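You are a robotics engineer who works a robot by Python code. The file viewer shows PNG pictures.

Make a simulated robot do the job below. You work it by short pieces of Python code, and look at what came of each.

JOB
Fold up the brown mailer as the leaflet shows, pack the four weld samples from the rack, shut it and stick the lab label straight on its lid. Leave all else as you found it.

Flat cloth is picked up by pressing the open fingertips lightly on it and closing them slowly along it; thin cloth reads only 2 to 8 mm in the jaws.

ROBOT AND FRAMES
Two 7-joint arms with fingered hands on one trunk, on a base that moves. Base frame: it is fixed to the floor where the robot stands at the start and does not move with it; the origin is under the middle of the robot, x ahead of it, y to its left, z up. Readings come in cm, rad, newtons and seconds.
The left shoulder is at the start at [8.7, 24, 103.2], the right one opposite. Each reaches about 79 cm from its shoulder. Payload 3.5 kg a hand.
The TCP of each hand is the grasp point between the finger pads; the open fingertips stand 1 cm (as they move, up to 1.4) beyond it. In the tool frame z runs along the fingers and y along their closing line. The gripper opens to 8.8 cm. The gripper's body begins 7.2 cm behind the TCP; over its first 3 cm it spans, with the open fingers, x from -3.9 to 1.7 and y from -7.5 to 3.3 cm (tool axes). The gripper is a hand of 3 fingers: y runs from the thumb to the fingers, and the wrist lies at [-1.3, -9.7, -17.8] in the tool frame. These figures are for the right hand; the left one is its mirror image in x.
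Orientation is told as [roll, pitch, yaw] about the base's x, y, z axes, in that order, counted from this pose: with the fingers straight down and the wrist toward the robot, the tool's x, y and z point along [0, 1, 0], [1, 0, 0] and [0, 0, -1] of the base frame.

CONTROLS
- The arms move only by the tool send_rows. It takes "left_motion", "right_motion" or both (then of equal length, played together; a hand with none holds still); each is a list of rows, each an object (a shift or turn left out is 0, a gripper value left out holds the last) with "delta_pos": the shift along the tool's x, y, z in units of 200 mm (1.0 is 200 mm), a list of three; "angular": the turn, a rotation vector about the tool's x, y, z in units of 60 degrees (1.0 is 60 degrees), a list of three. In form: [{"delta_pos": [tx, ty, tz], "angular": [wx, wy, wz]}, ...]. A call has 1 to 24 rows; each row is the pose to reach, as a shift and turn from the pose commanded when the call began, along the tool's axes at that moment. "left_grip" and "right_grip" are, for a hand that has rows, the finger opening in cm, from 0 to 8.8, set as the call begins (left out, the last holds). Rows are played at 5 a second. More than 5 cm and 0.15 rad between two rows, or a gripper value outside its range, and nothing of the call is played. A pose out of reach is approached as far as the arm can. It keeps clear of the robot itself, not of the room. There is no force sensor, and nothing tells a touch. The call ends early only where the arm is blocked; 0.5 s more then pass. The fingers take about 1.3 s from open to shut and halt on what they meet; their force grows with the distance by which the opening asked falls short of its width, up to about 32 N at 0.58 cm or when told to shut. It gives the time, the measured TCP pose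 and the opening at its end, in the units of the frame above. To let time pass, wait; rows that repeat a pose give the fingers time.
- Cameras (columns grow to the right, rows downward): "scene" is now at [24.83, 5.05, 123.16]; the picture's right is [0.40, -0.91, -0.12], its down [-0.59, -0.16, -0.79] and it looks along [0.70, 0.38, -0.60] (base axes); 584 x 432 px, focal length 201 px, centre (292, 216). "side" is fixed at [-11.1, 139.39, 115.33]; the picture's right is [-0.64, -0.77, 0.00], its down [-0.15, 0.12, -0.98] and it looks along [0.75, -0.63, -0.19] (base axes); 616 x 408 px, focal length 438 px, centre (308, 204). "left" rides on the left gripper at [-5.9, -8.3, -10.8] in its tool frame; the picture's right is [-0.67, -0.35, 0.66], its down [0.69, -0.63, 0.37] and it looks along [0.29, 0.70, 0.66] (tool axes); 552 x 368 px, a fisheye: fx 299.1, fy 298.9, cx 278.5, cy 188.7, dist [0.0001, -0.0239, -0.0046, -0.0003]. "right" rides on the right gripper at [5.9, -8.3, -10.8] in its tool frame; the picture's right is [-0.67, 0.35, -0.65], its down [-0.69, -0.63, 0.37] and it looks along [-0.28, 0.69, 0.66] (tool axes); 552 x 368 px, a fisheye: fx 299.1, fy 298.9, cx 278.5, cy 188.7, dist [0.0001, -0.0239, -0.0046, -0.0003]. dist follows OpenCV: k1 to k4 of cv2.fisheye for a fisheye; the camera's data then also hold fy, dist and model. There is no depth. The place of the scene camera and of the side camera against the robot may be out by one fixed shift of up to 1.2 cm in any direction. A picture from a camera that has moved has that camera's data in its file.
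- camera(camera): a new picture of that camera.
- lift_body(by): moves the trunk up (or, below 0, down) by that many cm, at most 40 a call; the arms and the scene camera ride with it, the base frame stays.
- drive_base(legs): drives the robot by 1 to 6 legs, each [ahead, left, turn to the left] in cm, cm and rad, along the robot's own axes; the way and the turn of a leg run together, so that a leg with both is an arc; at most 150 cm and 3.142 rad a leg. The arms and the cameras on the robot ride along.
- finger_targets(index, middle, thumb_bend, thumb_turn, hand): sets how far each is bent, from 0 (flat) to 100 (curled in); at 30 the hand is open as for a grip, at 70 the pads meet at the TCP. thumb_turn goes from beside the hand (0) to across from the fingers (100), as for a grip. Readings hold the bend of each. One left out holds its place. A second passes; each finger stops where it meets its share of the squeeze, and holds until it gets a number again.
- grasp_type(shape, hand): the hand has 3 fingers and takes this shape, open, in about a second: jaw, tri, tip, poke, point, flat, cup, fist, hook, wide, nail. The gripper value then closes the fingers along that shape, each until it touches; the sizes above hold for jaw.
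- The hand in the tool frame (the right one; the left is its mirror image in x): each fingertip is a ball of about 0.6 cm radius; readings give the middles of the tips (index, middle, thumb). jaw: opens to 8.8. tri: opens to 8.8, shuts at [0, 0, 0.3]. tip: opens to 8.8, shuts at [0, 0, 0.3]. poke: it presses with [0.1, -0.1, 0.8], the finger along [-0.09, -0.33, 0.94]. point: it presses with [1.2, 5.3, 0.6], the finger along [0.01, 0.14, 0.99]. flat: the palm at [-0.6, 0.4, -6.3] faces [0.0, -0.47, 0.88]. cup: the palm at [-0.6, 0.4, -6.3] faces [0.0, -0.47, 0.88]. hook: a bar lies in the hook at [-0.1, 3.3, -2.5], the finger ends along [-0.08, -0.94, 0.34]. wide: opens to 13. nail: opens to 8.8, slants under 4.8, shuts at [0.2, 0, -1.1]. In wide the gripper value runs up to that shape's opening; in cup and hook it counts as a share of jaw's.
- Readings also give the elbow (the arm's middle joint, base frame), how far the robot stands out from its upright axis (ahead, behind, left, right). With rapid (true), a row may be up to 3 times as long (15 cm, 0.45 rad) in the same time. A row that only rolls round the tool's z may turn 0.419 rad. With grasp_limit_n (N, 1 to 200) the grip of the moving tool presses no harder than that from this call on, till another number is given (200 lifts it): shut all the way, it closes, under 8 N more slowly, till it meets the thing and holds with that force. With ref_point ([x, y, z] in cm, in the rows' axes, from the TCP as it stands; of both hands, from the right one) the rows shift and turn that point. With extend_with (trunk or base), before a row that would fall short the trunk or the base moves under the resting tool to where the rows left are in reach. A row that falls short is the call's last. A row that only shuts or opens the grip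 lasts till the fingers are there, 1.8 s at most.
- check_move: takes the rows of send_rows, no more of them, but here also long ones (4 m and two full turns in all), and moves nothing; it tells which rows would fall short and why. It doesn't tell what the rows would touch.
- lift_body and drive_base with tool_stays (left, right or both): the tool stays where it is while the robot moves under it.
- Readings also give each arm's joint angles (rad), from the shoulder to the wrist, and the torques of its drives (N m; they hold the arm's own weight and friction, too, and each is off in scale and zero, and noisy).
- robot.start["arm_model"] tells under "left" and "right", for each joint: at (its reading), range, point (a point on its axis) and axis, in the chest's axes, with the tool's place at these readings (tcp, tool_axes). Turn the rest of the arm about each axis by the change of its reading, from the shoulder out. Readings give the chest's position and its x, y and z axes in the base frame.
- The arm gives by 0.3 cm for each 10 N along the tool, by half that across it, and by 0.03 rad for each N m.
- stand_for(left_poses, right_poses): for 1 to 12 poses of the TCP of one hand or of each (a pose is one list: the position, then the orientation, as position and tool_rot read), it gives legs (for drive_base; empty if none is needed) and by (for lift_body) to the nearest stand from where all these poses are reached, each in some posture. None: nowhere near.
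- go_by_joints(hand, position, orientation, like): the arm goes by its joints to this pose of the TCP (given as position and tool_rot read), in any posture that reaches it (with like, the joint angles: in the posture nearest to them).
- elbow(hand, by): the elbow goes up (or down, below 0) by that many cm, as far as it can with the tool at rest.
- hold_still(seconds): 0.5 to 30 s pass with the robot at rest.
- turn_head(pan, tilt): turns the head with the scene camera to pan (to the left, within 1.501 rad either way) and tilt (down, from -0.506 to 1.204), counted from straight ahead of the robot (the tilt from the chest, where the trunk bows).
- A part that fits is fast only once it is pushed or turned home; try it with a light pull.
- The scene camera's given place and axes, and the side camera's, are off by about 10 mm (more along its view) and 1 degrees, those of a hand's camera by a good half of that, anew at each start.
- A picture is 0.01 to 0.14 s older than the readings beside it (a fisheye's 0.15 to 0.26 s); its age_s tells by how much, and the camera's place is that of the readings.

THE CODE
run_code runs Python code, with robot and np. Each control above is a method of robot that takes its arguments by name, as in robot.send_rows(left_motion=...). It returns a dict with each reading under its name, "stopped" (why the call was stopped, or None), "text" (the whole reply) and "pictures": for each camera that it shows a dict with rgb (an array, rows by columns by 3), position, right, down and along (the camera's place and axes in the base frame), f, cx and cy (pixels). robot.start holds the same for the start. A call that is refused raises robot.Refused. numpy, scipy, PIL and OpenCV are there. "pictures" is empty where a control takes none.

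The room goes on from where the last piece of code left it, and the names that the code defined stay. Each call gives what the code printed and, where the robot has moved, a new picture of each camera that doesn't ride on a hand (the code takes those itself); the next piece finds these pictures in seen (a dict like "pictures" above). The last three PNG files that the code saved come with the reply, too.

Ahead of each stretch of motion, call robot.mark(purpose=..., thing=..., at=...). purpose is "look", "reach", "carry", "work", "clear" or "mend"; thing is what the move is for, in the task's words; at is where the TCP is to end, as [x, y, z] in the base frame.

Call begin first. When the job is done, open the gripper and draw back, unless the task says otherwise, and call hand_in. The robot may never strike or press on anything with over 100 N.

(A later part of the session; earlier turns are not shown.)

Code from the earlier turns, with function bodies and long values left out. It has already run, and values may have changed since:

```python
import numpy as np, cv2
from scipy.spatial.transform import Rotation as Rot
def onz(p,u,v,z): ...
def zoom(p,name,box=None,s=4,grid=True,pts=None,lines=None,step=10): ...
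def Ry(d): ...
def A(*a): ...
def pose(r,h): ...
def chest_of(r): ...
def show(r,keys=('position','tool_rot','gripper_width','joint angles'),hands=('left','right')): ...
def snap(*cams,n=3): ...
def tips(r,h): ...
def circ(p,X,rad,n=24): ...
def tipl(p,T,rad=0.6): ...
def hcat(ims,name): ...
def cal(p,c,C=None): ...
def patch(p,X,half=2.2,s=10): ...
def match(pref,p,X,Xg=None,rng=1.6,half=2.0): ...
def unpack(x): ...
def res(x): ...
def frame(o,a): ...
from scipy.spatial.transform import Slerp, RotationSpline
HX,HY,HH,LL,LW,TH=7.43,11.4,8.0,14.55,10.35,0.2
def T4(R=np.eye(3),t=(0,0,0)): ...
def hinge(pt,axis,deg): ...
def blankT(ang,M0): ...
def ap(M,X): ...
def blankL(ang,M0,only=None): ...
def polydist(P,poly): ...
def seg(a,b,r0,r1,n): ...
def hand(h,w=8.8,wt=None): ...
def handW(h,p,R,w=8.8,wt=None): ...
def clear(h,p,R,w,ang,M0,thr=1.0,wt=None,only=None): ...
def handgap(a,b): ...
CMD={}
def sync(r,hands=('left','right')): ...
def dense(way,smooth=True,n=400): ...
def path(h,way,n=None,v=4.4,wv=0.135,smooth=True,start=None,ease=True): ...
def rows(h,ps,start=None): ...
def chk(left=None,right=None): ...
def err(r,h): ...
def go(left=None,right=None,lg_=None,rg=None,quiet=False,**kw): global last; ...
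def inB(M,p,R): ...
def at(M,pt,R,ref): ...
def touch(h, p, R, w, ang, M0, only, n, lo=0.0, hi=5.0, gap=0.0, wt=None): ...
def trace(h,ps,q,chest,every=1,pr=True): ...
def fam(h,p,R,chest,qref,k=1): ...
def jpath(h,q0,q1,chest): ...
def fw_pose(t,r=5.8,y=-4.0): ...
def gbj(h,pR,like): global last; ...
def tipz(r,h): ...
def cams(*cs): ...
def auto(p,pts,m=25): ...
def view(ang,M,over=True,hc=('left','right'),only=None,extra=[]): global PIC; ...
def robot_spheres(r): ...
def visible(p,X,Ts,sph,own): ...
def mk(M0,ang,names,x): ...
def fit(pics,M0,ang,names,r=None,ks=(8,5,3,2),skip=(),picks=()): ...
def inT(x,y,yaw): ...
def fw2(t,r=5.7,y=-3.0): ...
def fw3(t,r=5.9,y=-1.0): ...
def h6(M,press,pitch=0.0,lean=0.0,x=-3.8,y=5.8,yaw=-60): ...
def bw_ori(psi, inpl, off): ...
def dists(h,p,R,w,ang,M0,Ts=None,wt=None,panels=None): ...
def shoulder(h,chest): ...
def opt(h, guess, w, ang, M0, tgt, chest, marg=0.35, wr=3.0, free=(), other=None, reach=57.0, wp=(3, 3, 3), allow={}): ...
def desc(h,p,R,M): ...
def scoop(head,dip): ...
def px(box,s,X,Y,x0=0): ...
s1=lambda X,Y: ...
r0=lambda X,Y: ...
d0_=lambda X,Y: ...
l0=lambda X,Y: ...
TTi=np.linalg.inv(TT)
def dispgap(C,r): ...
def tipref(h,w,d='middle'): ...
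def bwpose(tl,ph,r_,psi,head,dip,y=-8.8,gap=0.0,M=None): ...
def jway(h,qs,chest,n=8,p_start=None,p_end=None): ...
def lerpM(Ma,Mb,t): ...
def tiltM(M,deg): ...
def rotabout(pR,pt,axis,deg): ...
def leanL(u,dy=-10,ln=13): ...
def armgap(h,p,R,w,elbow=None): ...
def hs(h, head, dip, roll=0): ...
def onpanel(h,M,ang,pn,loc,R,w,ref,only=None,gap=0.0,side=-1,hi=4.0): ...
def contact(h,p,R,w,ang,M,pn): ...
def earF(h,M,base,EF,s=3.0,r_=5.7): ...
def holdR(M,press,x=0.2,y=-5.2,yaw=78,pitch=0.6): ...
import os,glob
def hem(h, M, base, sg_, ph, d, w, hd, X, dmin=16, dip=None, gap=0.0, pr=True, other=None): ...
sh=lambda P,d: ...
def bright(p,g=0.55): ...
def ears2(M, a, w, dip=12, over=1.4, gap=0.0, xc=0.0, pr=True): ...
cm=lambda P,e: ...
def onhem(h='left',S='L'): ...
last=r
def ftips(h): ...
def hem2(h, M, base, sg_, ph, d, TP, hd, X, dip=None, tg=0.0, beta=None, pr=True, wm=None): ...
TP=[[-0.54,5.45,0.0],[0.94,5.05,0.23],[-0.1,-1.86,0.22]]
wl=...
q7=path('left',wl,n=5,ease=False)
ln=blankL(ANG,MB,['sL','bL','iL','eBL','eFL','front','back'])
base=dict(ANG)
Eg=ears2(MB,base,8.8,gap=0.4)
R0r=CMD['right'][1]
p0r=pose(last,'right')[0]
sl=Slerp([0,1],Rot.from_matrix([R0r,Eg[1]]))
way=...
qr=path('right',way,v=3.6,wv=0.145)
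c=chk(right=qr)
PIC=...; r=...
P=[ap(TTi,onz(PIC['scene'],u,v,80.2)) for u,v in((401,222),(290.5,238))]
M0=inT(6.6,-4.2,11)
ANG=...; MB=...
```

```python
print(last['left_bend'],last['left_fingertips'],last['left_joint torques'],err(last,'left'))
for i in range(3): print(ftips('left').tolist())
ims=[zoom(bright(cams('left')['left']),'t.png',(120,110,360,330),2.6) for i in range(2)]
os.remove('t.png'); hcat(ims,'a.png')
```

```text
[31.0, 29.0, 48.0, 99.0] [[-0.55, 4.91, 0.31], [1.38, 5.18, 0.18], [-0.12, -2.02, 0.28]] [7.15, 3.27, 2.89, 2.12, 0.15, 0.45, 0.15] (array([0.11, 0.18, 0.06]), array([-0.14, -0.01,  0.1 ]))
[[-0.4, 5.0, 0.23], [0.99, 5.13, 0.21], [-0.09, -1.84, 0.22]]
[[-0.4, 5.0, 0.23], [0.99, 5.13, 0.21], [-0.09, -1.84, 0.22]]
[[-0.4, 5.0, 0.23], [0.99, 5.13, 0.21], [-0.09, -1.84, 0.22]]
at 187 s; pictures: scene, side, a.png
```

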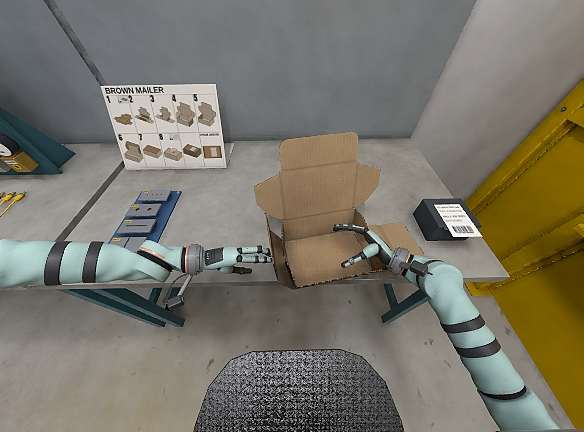

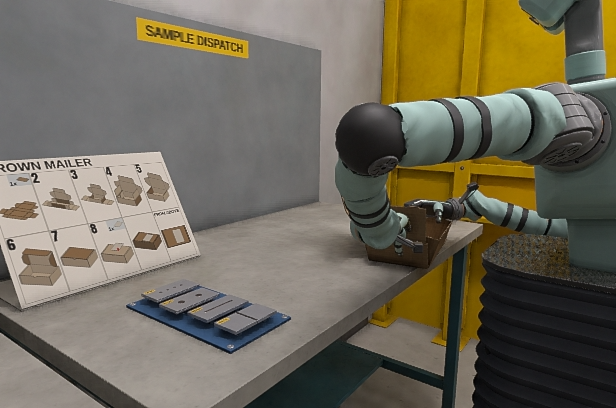

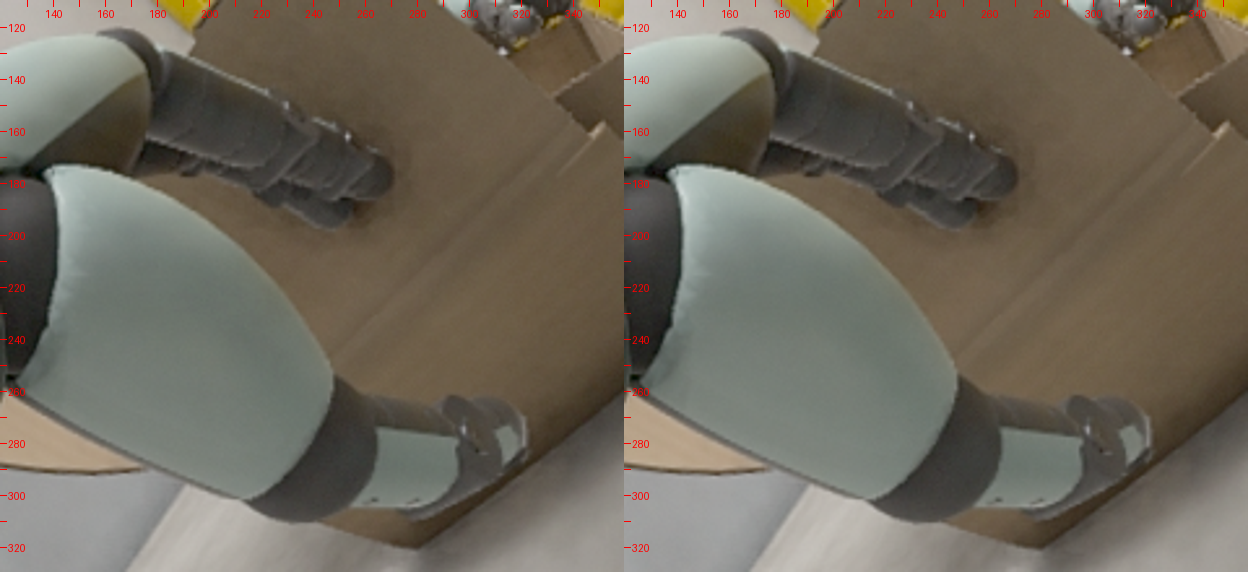

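```python
MB,ANG=fit(PIC,MB,dict(ANG,eBL=78,eFR=91),['x','y','yaw','front','back','sL','iL','eFR','eBR','eBL','eFL','lid'],ks=(4,3,2)); MBi=np.linalg.inv(MB)
CH=chest_of(last); cur=dict(ANG)
def pinchF(M,th,y=-3.2,s=5.3,dip=55,dz=0.0,h='right'):
    sg=1 if h=='right' else -1
    Q=Ry(-(90-th)); return at(M,A(-HX,y,dz)+Q@A(0,0,s),Q@hs(h,sg*90,dip,0),A(0,0,0.3))
G0=pinchF(MB,cur['front']); G1=pinchF(MB,88)
print(ap(MBi,CMD['right'][0]),ap(MBi,G0[0]),clear('right',*G0,4.0,cur,MB,2.5),clear('right',*G1,0.2,dict(cur,front=88),MB,1.5))
pre=(G0[0]-G0[1][:,2]*3.0+A(0,0,1.8),G0[1]); sl=Slerp([0,1],Rot.from_matrix([CMD['right'][1],G0[1]]))
qr=path('right',[(ap(MB,A(-6.5,-3.8,11.2)),sl(0.5).as_matrix()),(pre[0],sl(0.92).as_matrix()),G0],v=3.0,wv=0.14)
for i,(p,R) in enumerate(qr): print(ap(MBi,p).round(1),clear('right',p,R,max(4,8.8-1.1*i),cur,MB,1.0),'wr',ap(TTi,p+R@A(-1.3,-9.7,-17.8)).round(0),'reach %.0f'%np.linalg.norm(p+R@A(-1.3,-9.7,-17.8)-shoulder('right',CH)))
qg=path('right',[pinchF(MB,80),G1],start=G0,n=3,ease=False)
qs=trace('right',qr+qg,np.array(last['right_joint angles']),CH,every=2); c=chk(right=qr+qg)
```

```text
in T [ 6.85 -5.84  0.1 ] rpy [ 0.    0.   10.43] {'front': 71.6, 'back': 71.3, 'eBR': 86.0, 'eFR': 99.4, 'eBL': 85.3, 'eFL': 83.0, 'lid': 0.2, 'sL': 65.0, 'bL': 10.0, 'iL': 12.0} med 0.5
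[-2.26 -1.53  9.84] [-9.18 -3.37  5.26] {'front': (1.88, 'index')} {'front': (0.02, 'index')}
[-3.  -2.  10.3] {'front': (0.63, 'ring'), 'eFR': (0.89, 'ring')} wr [ -5. -26.  13.] reach 34
[-4.5 -2.8 11. ] {} wr [ -7. -27.  15.] reach 31
[-5.9 -3.5 11.2] {} wr [ -8. -27.  17.] reach 29
[-7.3 -4.1 11.1] {} wr [-10. -27.  18.] reach 27
[-9.  -4.8 10.6] {} wr [-12. -27.  19.] reach 25
[-9.9 -5.   9.1] {} wr [-13. -27.  19.] reach 24
[-9.4 -4.   6.5] {} wr [-13. -25.  17.] reach 25
[-9.2 -3.4  5.3] {} wr [-13. -24.  15.] reach 26
    0 e 0.0 0.00 [-0.04  0.5  -0.1   2.14  1.69 -0.84  0.6 ] m 0.37 elb [-32. -34.   7.] wr [ -5. -26.  13.]
    2 e 0.0 0.00 [-0.11  0.62 -0.06  2.32  1.49 -0.87  0.69] m 0.19 elb [-34. -38.  10.] wr [ -8. -27.  17.]
    4 e 0.0 0.00 [-0.21  0.68 -0.02  2.47  1.3  -0.92  0.7 ] m 0.04 elb [-37. -39.  11.] wr [-12. -27.  19.]
    6 e 0.0 0.00 [-0.25  0.6  -0.12  2.46  1.08 -0.92  0.59] m 0.06 elb [-38. -37.  10.] wr [-13. -25.  17.]
    8 e 0.0 0.00 [-0.17  0.6  -0.16  2.43  1.06 -1.05  0.74] m 0.08 elb [-36. -37.   9.] wr [-11. -24.  17.]
    10 e 0.0 0.00 [-0.    0.68 -0.2   2.4   1.18 -1.29  1.04] m 0.11 elb [-31. -39.  10.] wr [ -8. -23.  19.]
every row is in reach
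right fingertips at the last pose, as now bent (base frame): [[56.5, 39.3, 86.0], [57.0, 38.4, 85.0], [47.6, 34.8, 85.4]]
at 187 s; pictures: scene, side
```

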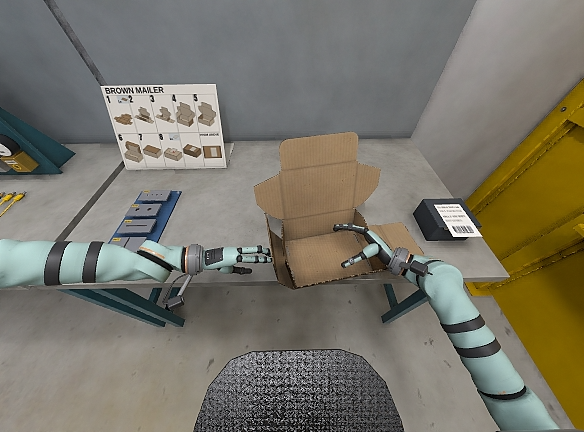

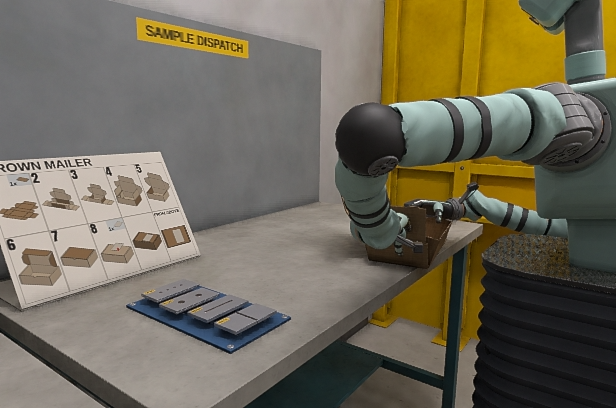

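```python
W=7.2; fr=(tipref('left',W)+tipref('left',W,'index'))/2
print(ap(MBi,CMD['left'][0]),desc('left',*CMD['left'],MB))
fl=[onpanel('left',MB,dict(cur,back=b,lid=l),'dL',(20.3,14.6),hs('left',-hd,dp,90),W,fr,gap=gp) for b,l,hd,dp,gp in[(71,0,95,36,0.7),(80,0,95,36,0),(87,1,95,36,0)]]
for P,b in zip(fl,(71,80,87)): print(ap(MBi,P[0]).round(1),contact('left',*P,W,dict(cur,back=b),MB,'dL'),clear('left',*P,W,dict(cur,back=b),MB,1.5),'reach %.0f'%np.linalg.norm(P[0]+P[1]@A(1.3,-9.7,-17.8)-shoulder('left',CH)))
wayL=[sh(CMD['left'],(0.8,2.2,0.3)),(ap(MB,A(6,22,8.8)),MB[:3,:3]@hs('left',-93,42,90)),sh(fl[0],(-0.6,4.0,0))]
ql=path('left',wayL,n=len(qr))
print([clear('left',p,R,W,cur,MB,1.0) for p,R in ql])
c=chk(ql,qr)
if 'every row is in reach' in c['text']:
    robot.mark(purpose='mend',thing='front wall of the brown mailer (take hold of the blank that slid)',at=[float(x) for x in qr[-1][0]])
    r=go(ql,qr,lg_=W,rg=4.0)
    PIC=cams('scene','side','left','right')
    MB,ANG=fit(PIC,MB,ANG,['x','y','yaw','front','back','sL','iL','eFR','eBR'],ks=(4,3,2)); MBi=np.linalg.inv(MB)
    view(ANG,MB)
```

```text
[-2.88 20.07  7.53] ('head -89 dip 53 y', array([ 0.01, -0.8 ,  0.6 ]), 'wr', array([-2., 32., 16.]))
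[13.9 17.3  8.2] ('index', array([21.2, 17.3])) {'dL': (0.68, 'index')} reach 53
[11.2 17.3  9.2] ('index', array([21.4, 17.3])) {'dL': (-0.02, 'index')} reach 50
[ 9.4 17.3  9.6] ('index', array([21.5, 17.3])) {'dL': (-0.12, 'index'), 'iL': (1.04, 'index')} reach 48
[{}, {}, {}, {}, {}, {}, {}, {}]
every row is in reach
left fingertips at the last pose, as now bent (base frame): [[62.2, 64.7, 92.2], [63.5, 65.0, 92.4], [61.1, 68.6, 86.7]]
right fingertips at the last pose, as now bent (base frame): [[54.8, 38.5, 87.1], [55.6, 37.7, 86.2], [46.5, 34.3, 83.7]]
left t 189.7 err [ 0.14  0.11 -0.04] [-0.04  0.2   0.32] w 7.42 q [1.281, 1.005, -1.77, 1.292, 0.185, 1.314, 0.374] tips [[-0.54, 4.21, 0.38], [0.83, 4.18, 0.24], [0.05, -4.27, 0.29]]
right t 189.7 err [-0.26  0.14  0.07] [-0.03 -0.04 -0.28] w 3.94 q [-0.279, 0.471, -0.112, 2.438, 1.091, -0.986, 0.485] tips [[0.55, 2.58, 0.35], [-0.92, 2.54, 0.34], [-0.01, -2.59, 0.14]]
in T [ 6.81 -5.78  0.1 ] rpy [ 0.    0.   10.43] {'front': 72.2, 'back': 72.4, 'eBR': 85.9, 'eFR': 93.0, 'eBL': 85.3, 'eFL': 83.0, 'lid': 0.2, 'sL': 52.3, 'bL': 10.0, 'iL': 33.3} med 0.57
at 190 s; pictures: scene, side, a.png, b.png, c.png
```

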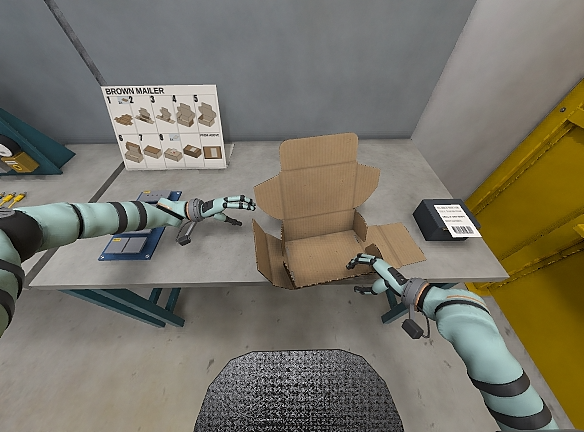

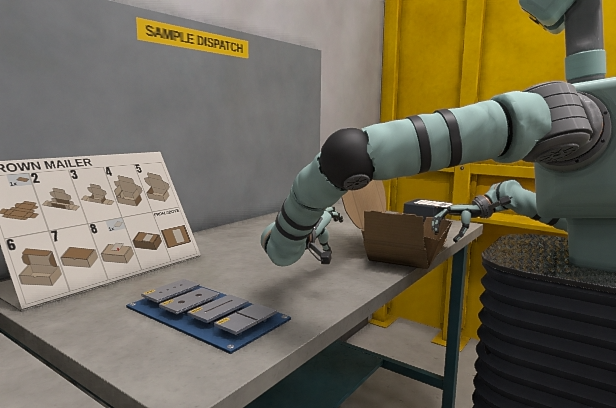

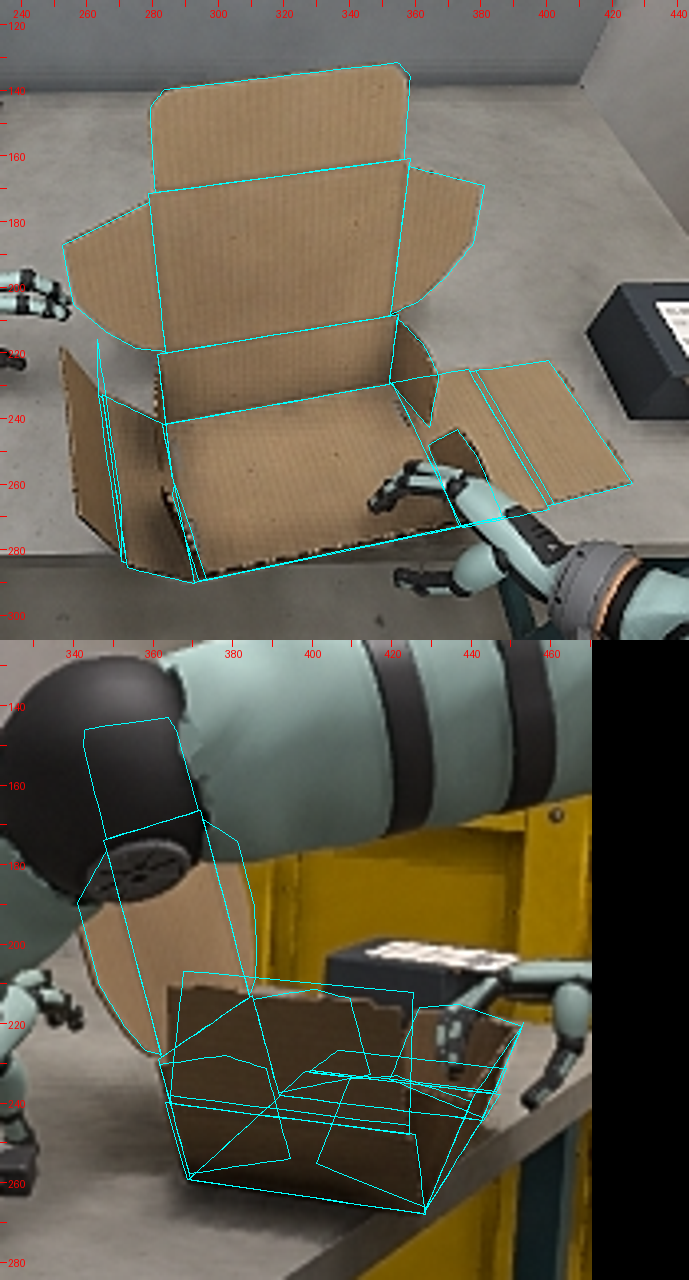

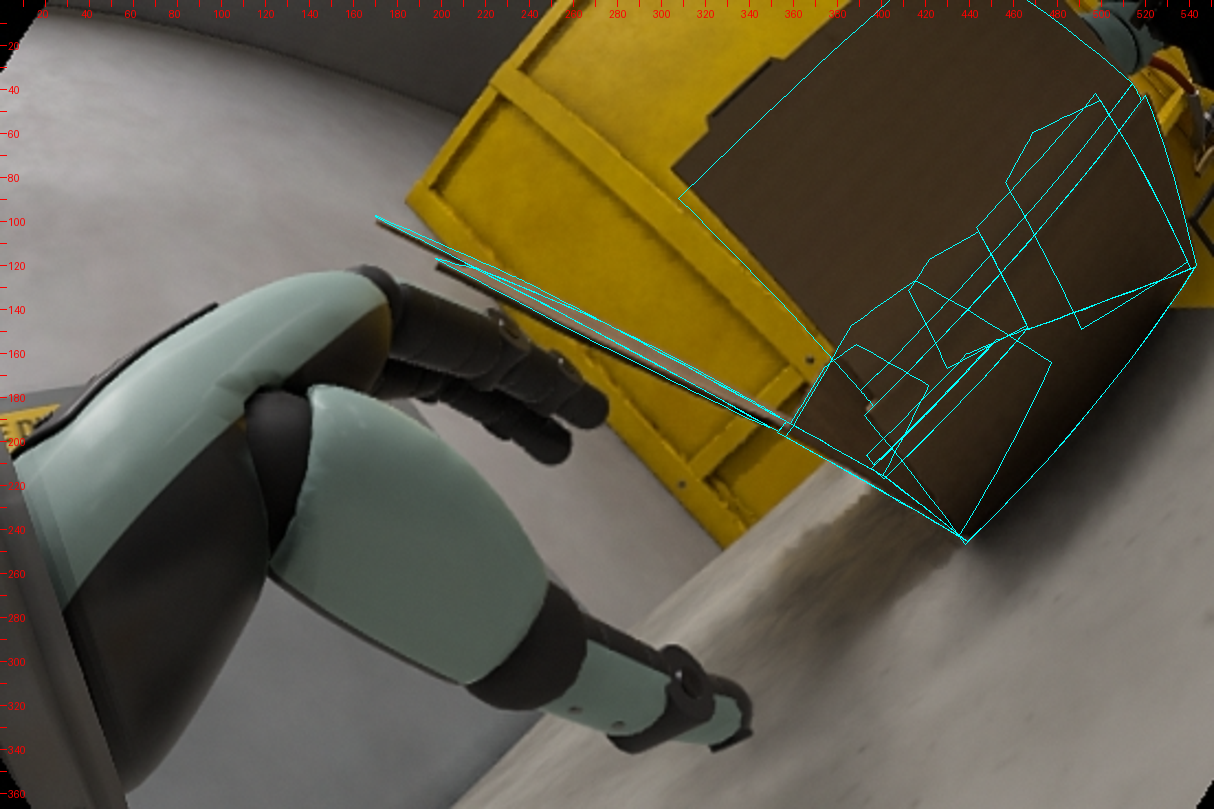

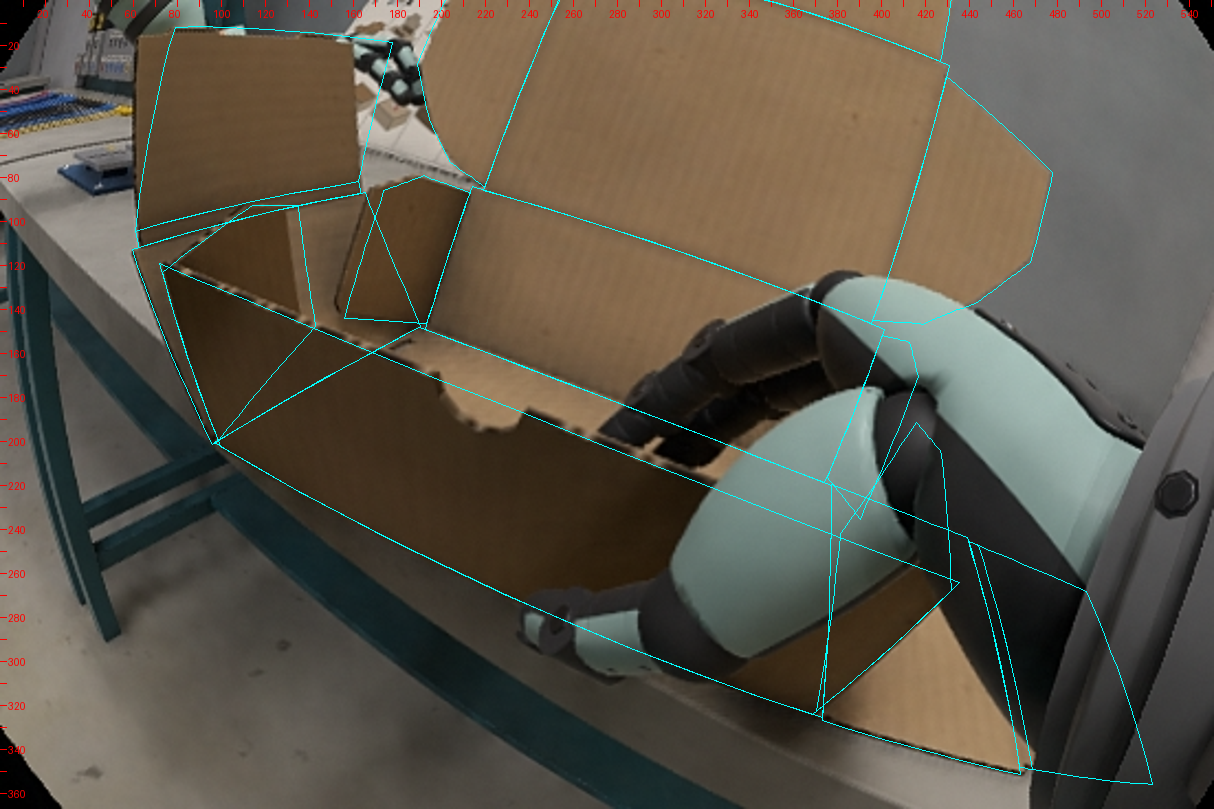

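```python
MB,ANG=fit(PIC,MB,dict(ANG,bL=9,iL=9,eBL=78,eFL=78),['x','y','yaw','front','back','sL','iL','eFR','eBR','eBL','eFL'],ks=(6,4,3,2)); MBi=np.linalg.inv(MB)
eR=pose(last,'right')[0]-CMD['right'][0]
G0=pinchF(MB,ANG['front']); print(ap(MBi,G0[0]),ap(MBi,pose(last,'right')[0]))
robot.mark(purpose='work',thing='front wall of the brown mailer (hold it upright)',at=[float(x) for x in pinchF(MB,88)[0]])
r=go(right=[(G0[0]-0.6*eR,G0[1])]*3,rg=0.0)
qg=path('right',[cm(pinchF(MB,80),0.6*eR),cm(pinchF(MB,88.5,dz=-0.25),0.6*eR)],n=3,ease=False)
r=go(right=qg); print(r['right_bend'],r['right_joint torques'])
PIC=cams('scene','side','left','right')
MB,ANG=fit(PIC,MB,dict(ANG,front=88),['x','y','yaw','z','pit','rol','front','back','sL','iL','eBL','eFL'],ks=(6,4,3,2)); MBi=np.linalg.inv(MB)
view(ANG,MB)
```

```text
in T [ 6.81 -5.75  0.1 ] rpy [ 0.    0.   10.38] {'front': 72.2, 'back': 72.5, 'eBR': 85.7, 'eFR': 92.7, 'eBL': 77.9, 'eFL': 77.5, 'lid': 0.2, 'sL': 53.1, 'bL': 9.0, 'iL': 12.6} med 0.56
[-9.13 -3.37  5.28] [-9.32 -3.24  5.33]
right t 190.8 err [-0.18  0.11 -0.02] [ 0.12  0.01 -0.01] w 1.62 q [-0.269, 0.471, -0.112, 2.435, 1.093, -1.0, 0.503] tips [[0.44, 0.99, 0.38], [-0.86, 1.46, 0.28], [-0.01, -1.61, 0.28]]
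right t 192.0 err [-0.13 -0.04  0.13] [ 0.04 -0.22 -0.22] w 0.0 q [-0.031, 0.574, -0.143, 2.403, 1.204, -1.386, 0.986] tips [[0.46, 0.08, 0.29], [-0.78, 0.27, 0.13], [0.02, -0.81, 0.27]]
[71.0, 71.0, 68.0, 100.0] [2.67, 3.39, 2.29, 2.65, 0.03, -0.2, -0.24]
in T [ 7.31 -5.63  0.14] rpy [-0.63 -0.1  11.04] {'front': 79.0, 'back': 71.3, 'eBR': 85.7, 'eFR': 92.7, 'eBL': 77.6, 'eFL': 78.0, 'lid': 0.2, 'sL': 50.5, 'bL': 9.0, 'iL': 10.6} med 0.45
at 192 s; pictures: scene, side, a.png, b.png, c.png
```

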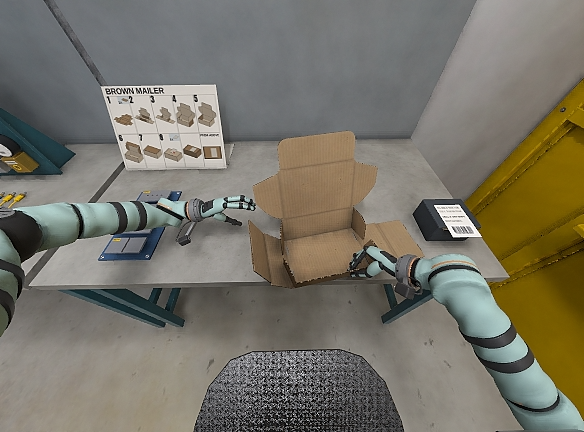

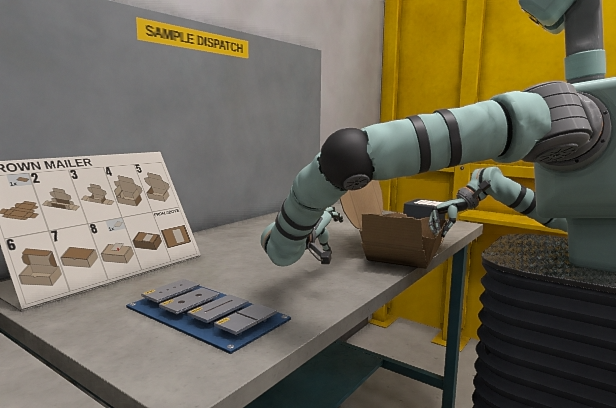

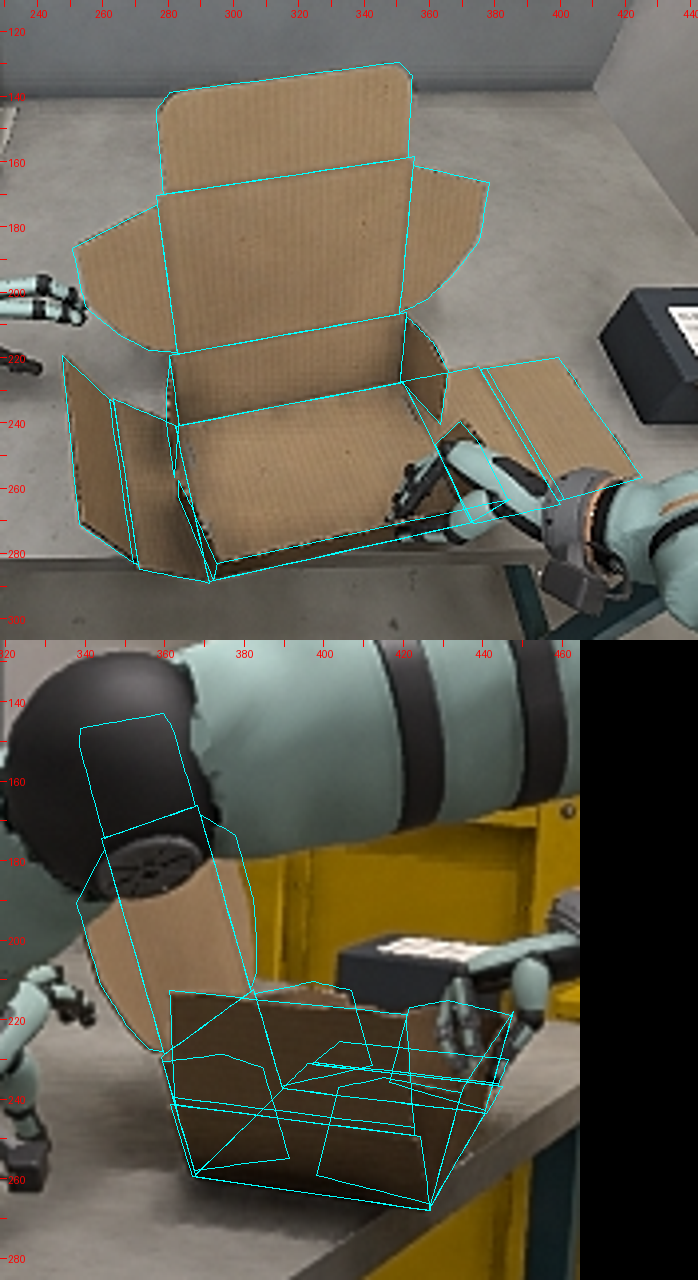

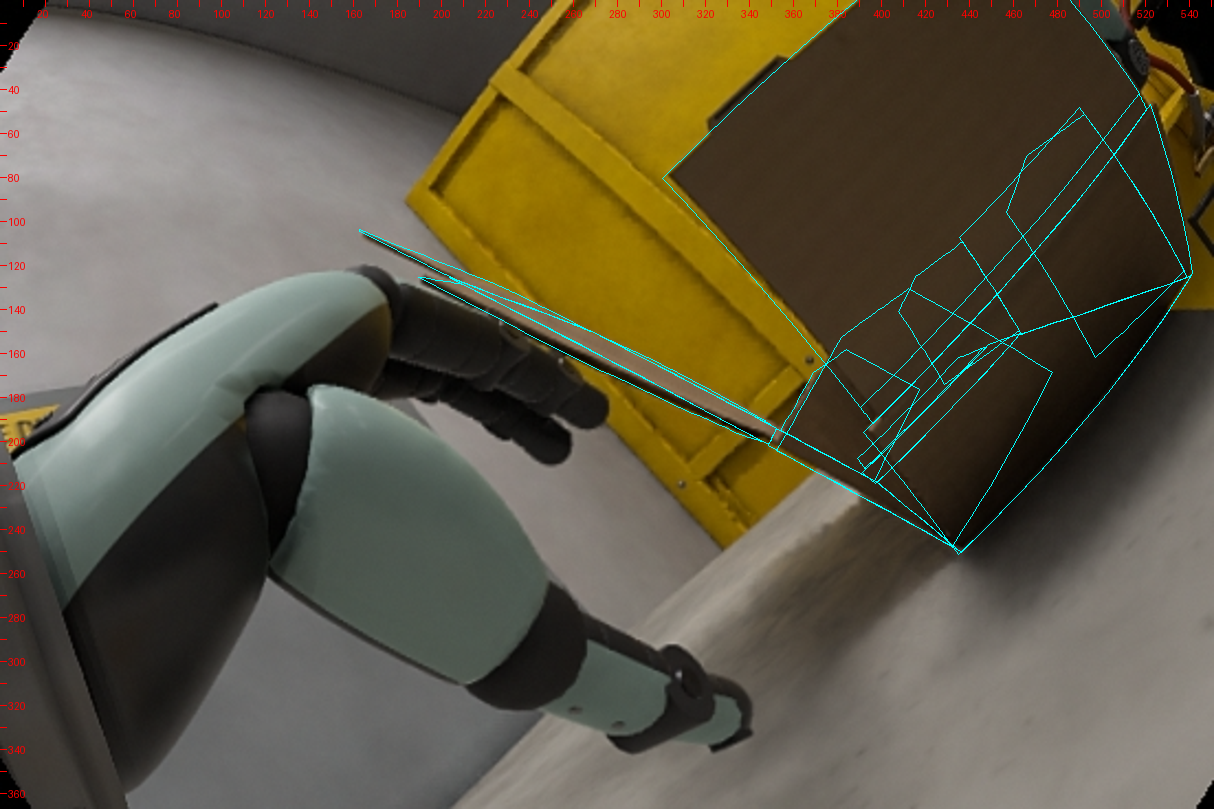

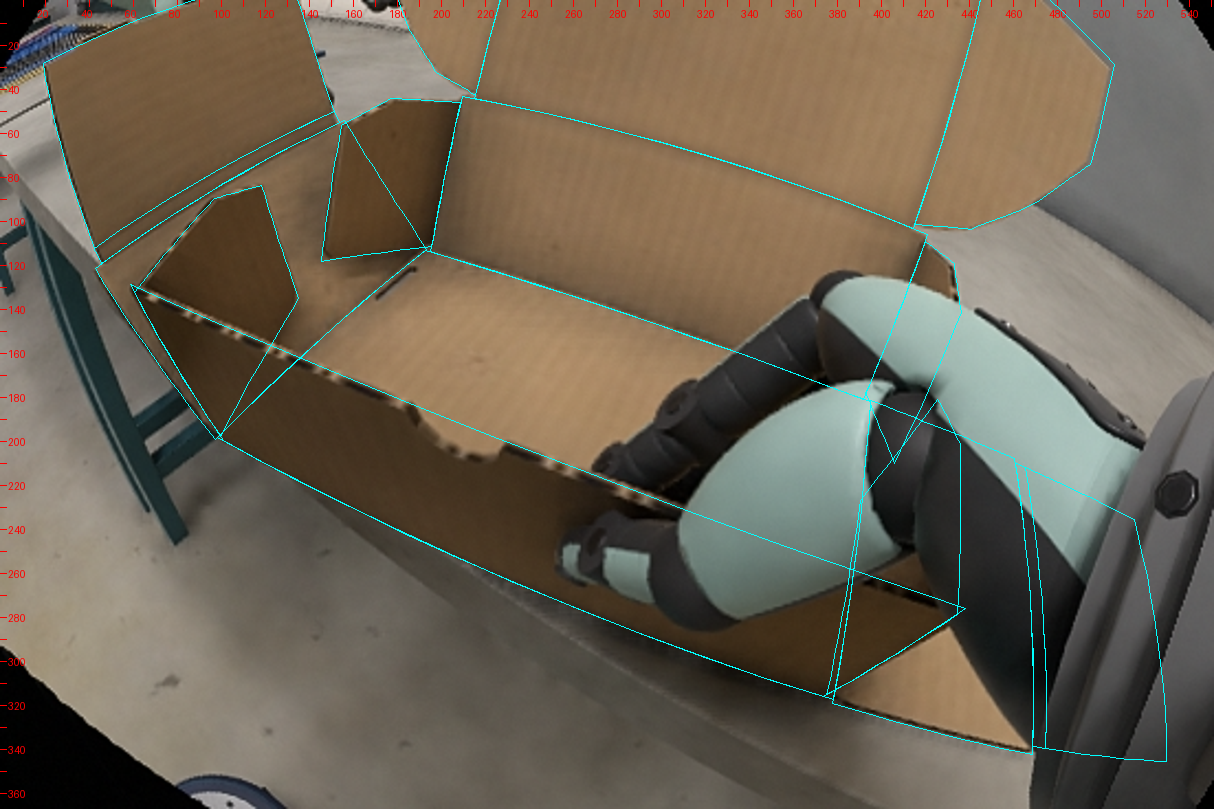

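```python
def level(M):
    Q=TTi@M; return inT(Q[0,3],Q[1,3],np.degrees(np.arctan2(Q[1,0],Q[0,0])))
ML=level(MB); cur=dict(ANG)
hp=ap(ML,A(-HX,0,0))
Gn=rotabout(CMD['right'],hp,ML[:3,1],9.3); Gn=rotabout(Gn,ap(ML,A(0,11.4,0)),ML[:3,0],0.6); Gn=(Gn[0]-A(0,0,0.05),Gn[1])
print(ap(MBi,CMD['right'][0]),ap(MBi,Gn[0]))
qg=path('right',[Gn],n=3,ease=False)
fl=[onpanel('left',ML,dict(cur,back=b,lid=l),'dL',(20.6,14.6),hs('left',-hd,dp,90),W,fr,gap=gp) for b,l,hd,dp,gp in[(71,0,95,36,0.7),(80,0,95,36,0),(88,1,95,36,0)]]
ql=path('left',[sh(fl[0],(0,2.0,0))]+fl,v=2.2)
print(len(ql),[clear('left',p,R,W,cur,ML,0.6) for p,R in ql])
c=chk(ql,qg+[qg[-1]]*(len(ql)-3))
if 'every row is in reach' in c['text']:
    robot.mark(purpose='work',thing='front and back walls of the brown mailer (stand them upright)',at=[float(x) for x in ql[-1][0]])
    r=go(ql,qg); print(r['right_bend'],r['right_joint torques'])
    PIC=cams('scene','side','left','right')
    MB,ANG=fit(PIC,ML,dict(ANG,front=88,back=88),['x','y','yaw','z','pit','rol','front','back','lid','sL','iL','eBL','eFL'],ks=(6,4,3,2)); MBi=np.linalg.inv(MB)
    view(ANG,MB)
```

```text
[-8.02 -3.51  5.19] [-7.16 -3.56  5.01]
6 [{}, {}, {'dL': (0.29, 'index')}, {'dL': (-0.38, 'middle')}, {'dL': (0.32, 'middle')}, {}]
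every row is in reach
left fingertips at the last pose, as now bent (base frame): [[60.2, 60.0, 93.3], [61.4, 60.6, 93.4], [58.9, 65.0, 86.5]]
right fingertips at the last pose, as now bent (base frame): [[52.9, 37.6, 85.2], [53.5, 36.8, 84.6], [52.3, 36.9, 85.1]]
left t 193.9 err [ 0.09 -0.04  0.1 ] [ 0.03 -0.17 -0.01] w 7.43 q [1.314, 1.061, -1.756, 1.555, 0.332, 1.075, 0.34] tips [[-0.54, 4.21, 0.38], [0.83, 4.18, 0.24], [0.05, -4.27, 0.29]]
right t 193.9 err [-0.14  0.12  0.32] [ 0.19 -0.37 -0.41] w 0.0 q [0.108, 0.639, -0.178, 2.349, 1.347, -1.553, 1.204] tips [[0.52, 0.03, 0.3], [-0.89, 0.23, 0.17], [0.02, -0.81, 0.27]]
[71.0, 71.0, 68.0, 100.0] [1.48, 4.16, 1.39, 0.43, -0.3, -1.11, -0.36]
in T [ 7.33 -5.72  0.13] rpy [-0.56 -0.34 11.44] {'front': 87.4, 'back': 87.4, 'eBR': 85.7, 'eFR': 92.7, 'eBL': 86.3, 'eFL': 84.2, 'lid': -0.5, 'sL': 50.2, 'bL': 9.0, 'iL': 8.3} med 0.46
at 194 s; pictures: scene, side, a.png, b.png, c.png
```

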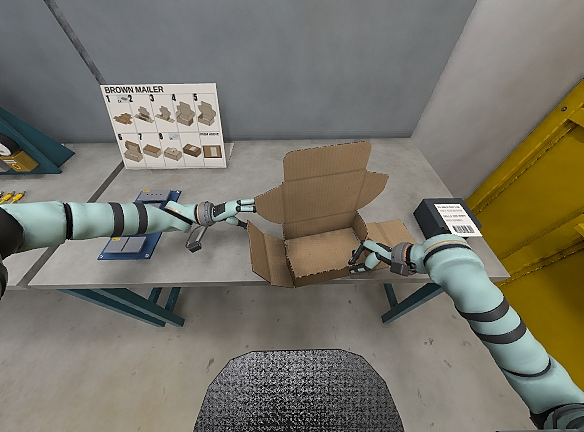

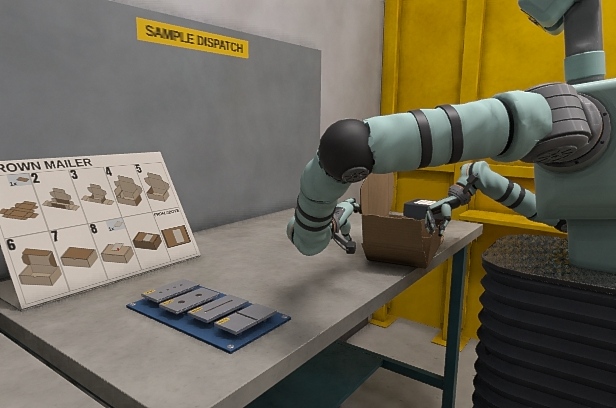

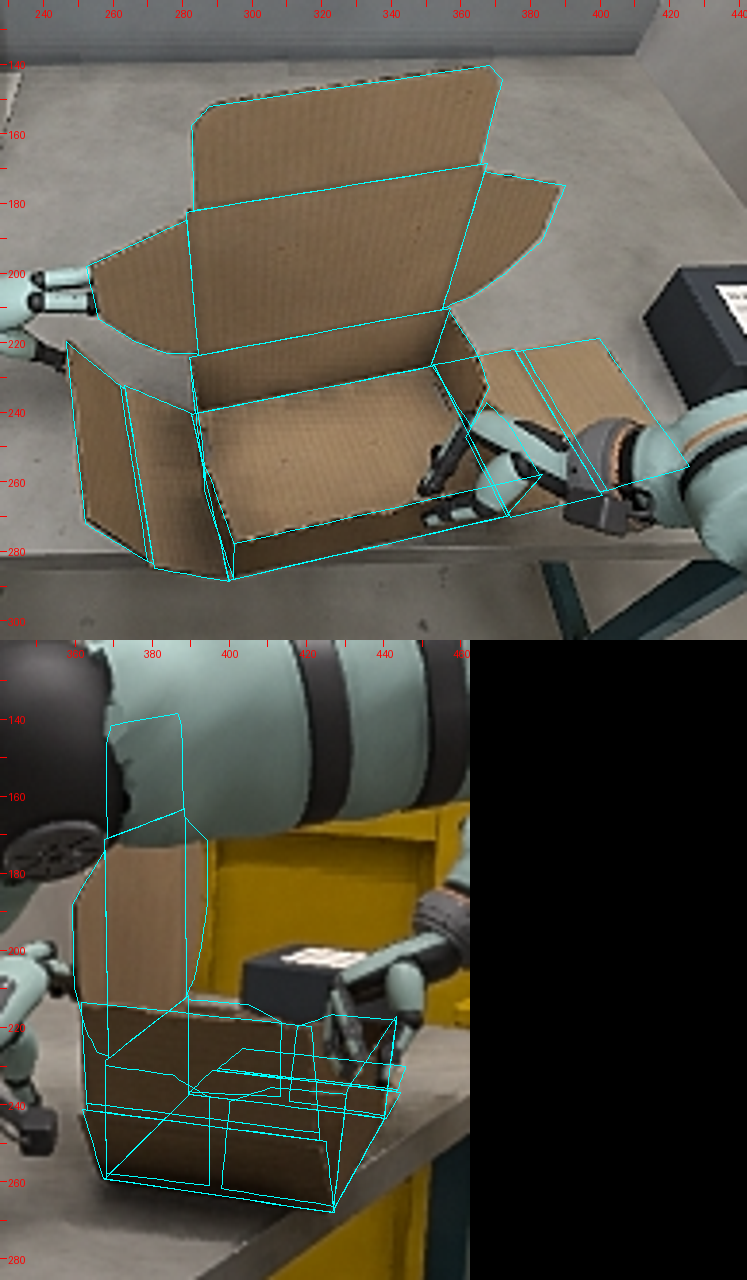

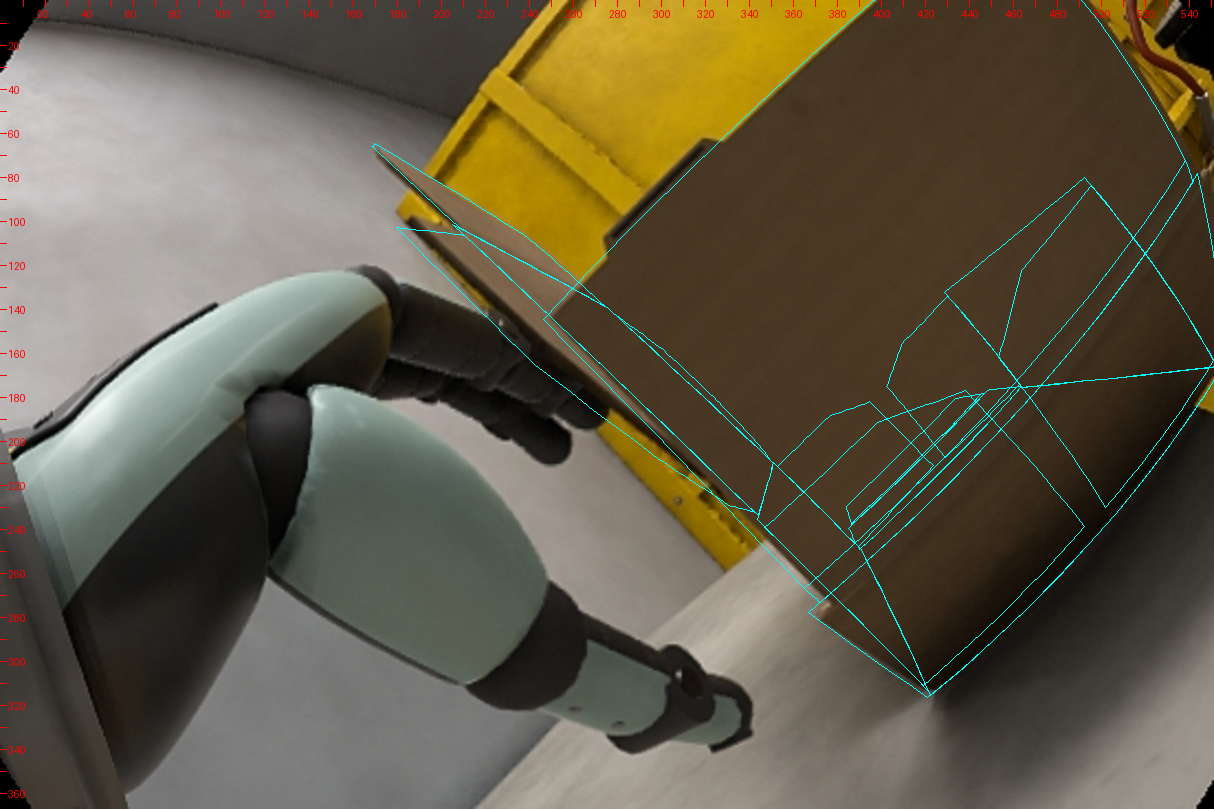

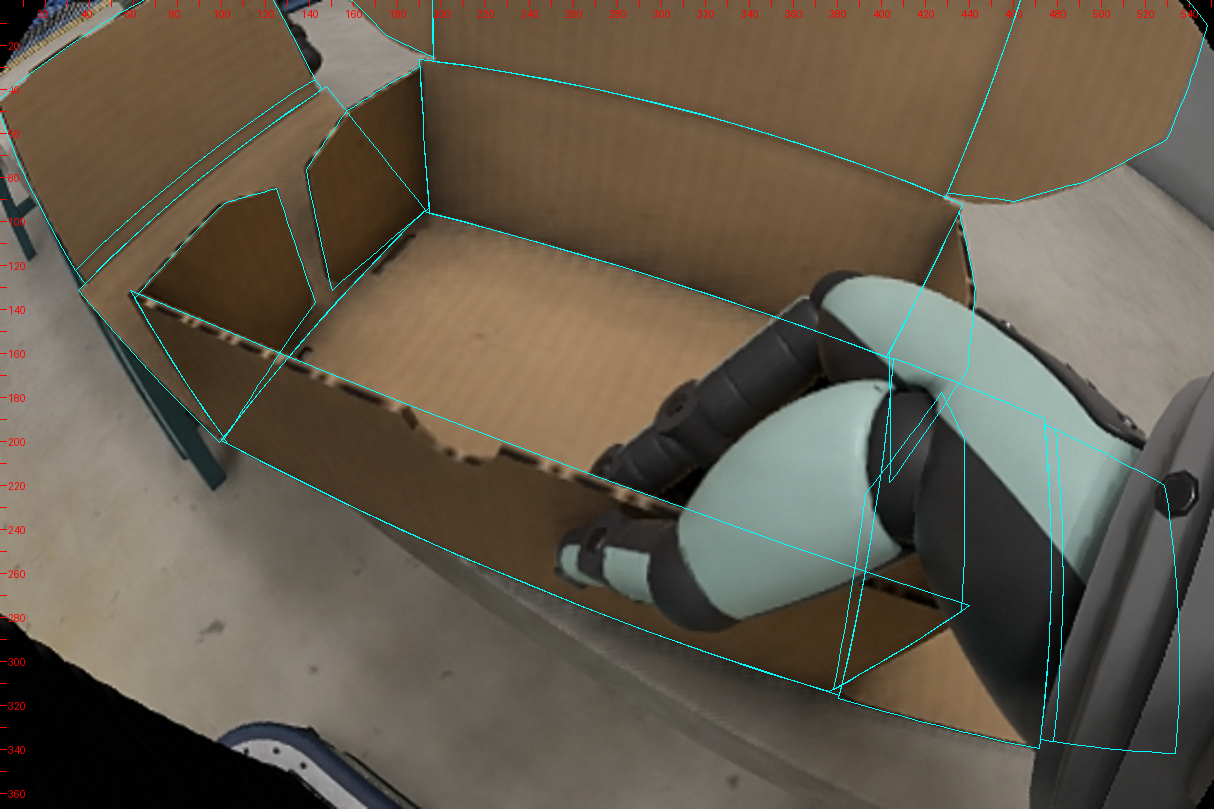

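```python
ML=level(MB); MBi=np.linalg.inv(ML); cur=dict(ANG,back=78,lid=0)
TP=[[-0.52,4.22,0.33],[0.86,4.2,0.26],[0.05,-4.27,0.25]]; HRm=(*pose(last,'right'),0.2)
base=dict(cur,eBL=88,eFL=88)
R1=[(50,17.5,6.6,22,84),(70,25,6.6,22,83),(88,34,6.6,28,82),(91,55,6.6,44,82),(91,80,6.6,58,82),(90.5,102,6.5,None,82)]
wl=[hem2('left',ML,base,s_,ph,d,TP,hd,-3.0,dip=dp) for s_,ph,d,dp,hd in R1]
print([handgap((*P,W),HRm) for P in wl[-2:]], [clear('right',*HRm,dict(base,sL=91,bL=ph/2,iL=ph/2),ML,5,only=['iL']) for ph in(70,90,110)])
pre=sh(wl[0],(0,1.0,-0.2)); MB=ML
wayL=[sh(CMD['left'],(0.8,4.5,-0.3)),(ap(ML,A(6.5,24.6,8.9)),ML[:3,:3]@hs('left',-91,30,90)),(ap(ML,A(0,24.2,8.6)),ML[:3,:3]@hs('left',-86,24,90)),pre]
qa=path('left',wayL,v=3.4)
for p,R in qa: print(ap(MBi,p).round(1),clear('left',p,R,W,cur,ML,1.0))
qb=path('left',wl,v=2.0,wv=0.12,start=qa[-1]); print(len(qa),len(qb))
qs=trace('left',qa+qb,np.array(last['left_joint angles']),CH,every=3); c=chk(left=qa+qb)
```

```text
(50, 17.5, 6.6) dip 22 thumb gap 5.46 at 11.2 tcp [-3.36 21.97  8.68] {'iL': (0.15, 'index')}
(70, 25, 6.6) dip 22 thumb gap 2.78 at 8.7 tcp [-3.39 16.28 11.02] {'iL': (0.15, 'index')}
(88, 34, 6.6) dip 28 thumb gap 0.32 at 7.2 tcp [-3.48 10.9  11.07] {'sL': (0.37, 'thumb'), 'iL': (0.12, 'index')}
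(91, 55, 6.6) dip 44 thumb gap -0.21 at 6.8 tcp [-3.6   9.   10.09] {'eFL': (-0.09, 'thumb'), 'sL': (-0.19, 'thumb'), 'bL': (0.3, 'thumb'), 'iL': (0.11, 'index')}
(91, 80, 6.6) dip 58 thumb gap -0.44 at 5.8 tcp [-3.69  8.1   8.28] {'eFL': (-0.31, 'thumb'), 'sL': (-0.44, 'thumb'), 'bL': (0.23, 'thumb'), 'iL': (0.07, 'middle')}
(90.5, 102, 6.5) dip 67 thumb gap 0.01 at 4.4 tcp [-3.72  8.26  6.33] {'eFL': (0.18, 'thumb'), 'sL': (-0.01, 'thumb'), 'iL': (-0.01, 'middle')}
[(7.8, 'index', 'index'), (6.7, 'index', 'index')] [{}, {}, {}]
[ 9.9 18.8  9.9] {'dL': (-0.47, 'middle')}
[10.  22.   9.6] {}
[ 7.5 24.   9. ] {}
[ 4.5 25.   8.8] {}
[ 1.3 24.5  8.6] {}
[-1.9 23.6  8.5] {}
[-3.4 23.   8.5] {}
7 14
    0 e 0.0 0.00 [ 1.25  1.07 -1.68  1.51  0.23  1.11  0.41] m 0.88 elb [-6. 48. 30.] wr [12. 35. 13.]
    3 e 0.0 0.00 [ 0.87  1.24 -1.43  1.71  0.21  1.17  0.21] m 0.81 elb [-14.  53.  27.] wr [ 4. 40.  8.]
    6 e 0.0 0.00 [ 0.58  1.24 -1.28  1.97  0.32  1.03 -0.04] m 0.55 elb [-19.  54.  24.] wr [-5. 36.  6.]
    9 e 0.0 0.00 [ 0.58  1.15 -1.2   2.03  0.41  0.84 -0.02] m 0.48 elb [-18.  53.  22.] wr [-5. 31.  8.]
    12 e 0.0 0.00 [ 0.59  1.01 -1.13  2.07  0.56  0.56 -0.03] m 0.44 elb [-16.  51.  19.] wr [-4. 26. 10.]
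    15 e 0.0 0.00 [ 0.6   0.9  -1.    2.16  0.82 -0.01  0.03] m 0.35 elb [-15.  48.  17.] wr [-4. 22. 14.]
    18 e 0.0 0.00 [ 0.67  0.78 -0.93  2.19  0.94 -0.61  0.26] m 0.32 elb [-13.  45.  16.] wr [-3. 19. 18.]
    20 e 0.0 0.00 [ 0.74  0.75 -0.96  2.17  0.99 -0.82  0.37] m 0.34 elb [-11.  44.  16.] wr [-2. 17. 19.]
every row is in reach
left fingertips at the last pose, as now bent (base frame): [[53.4, 45.5, 87.8], [54.6, 46.3, 87.9], [49.6, 52.4, 84.6]]
at 194 s; pictures: scene, side
```

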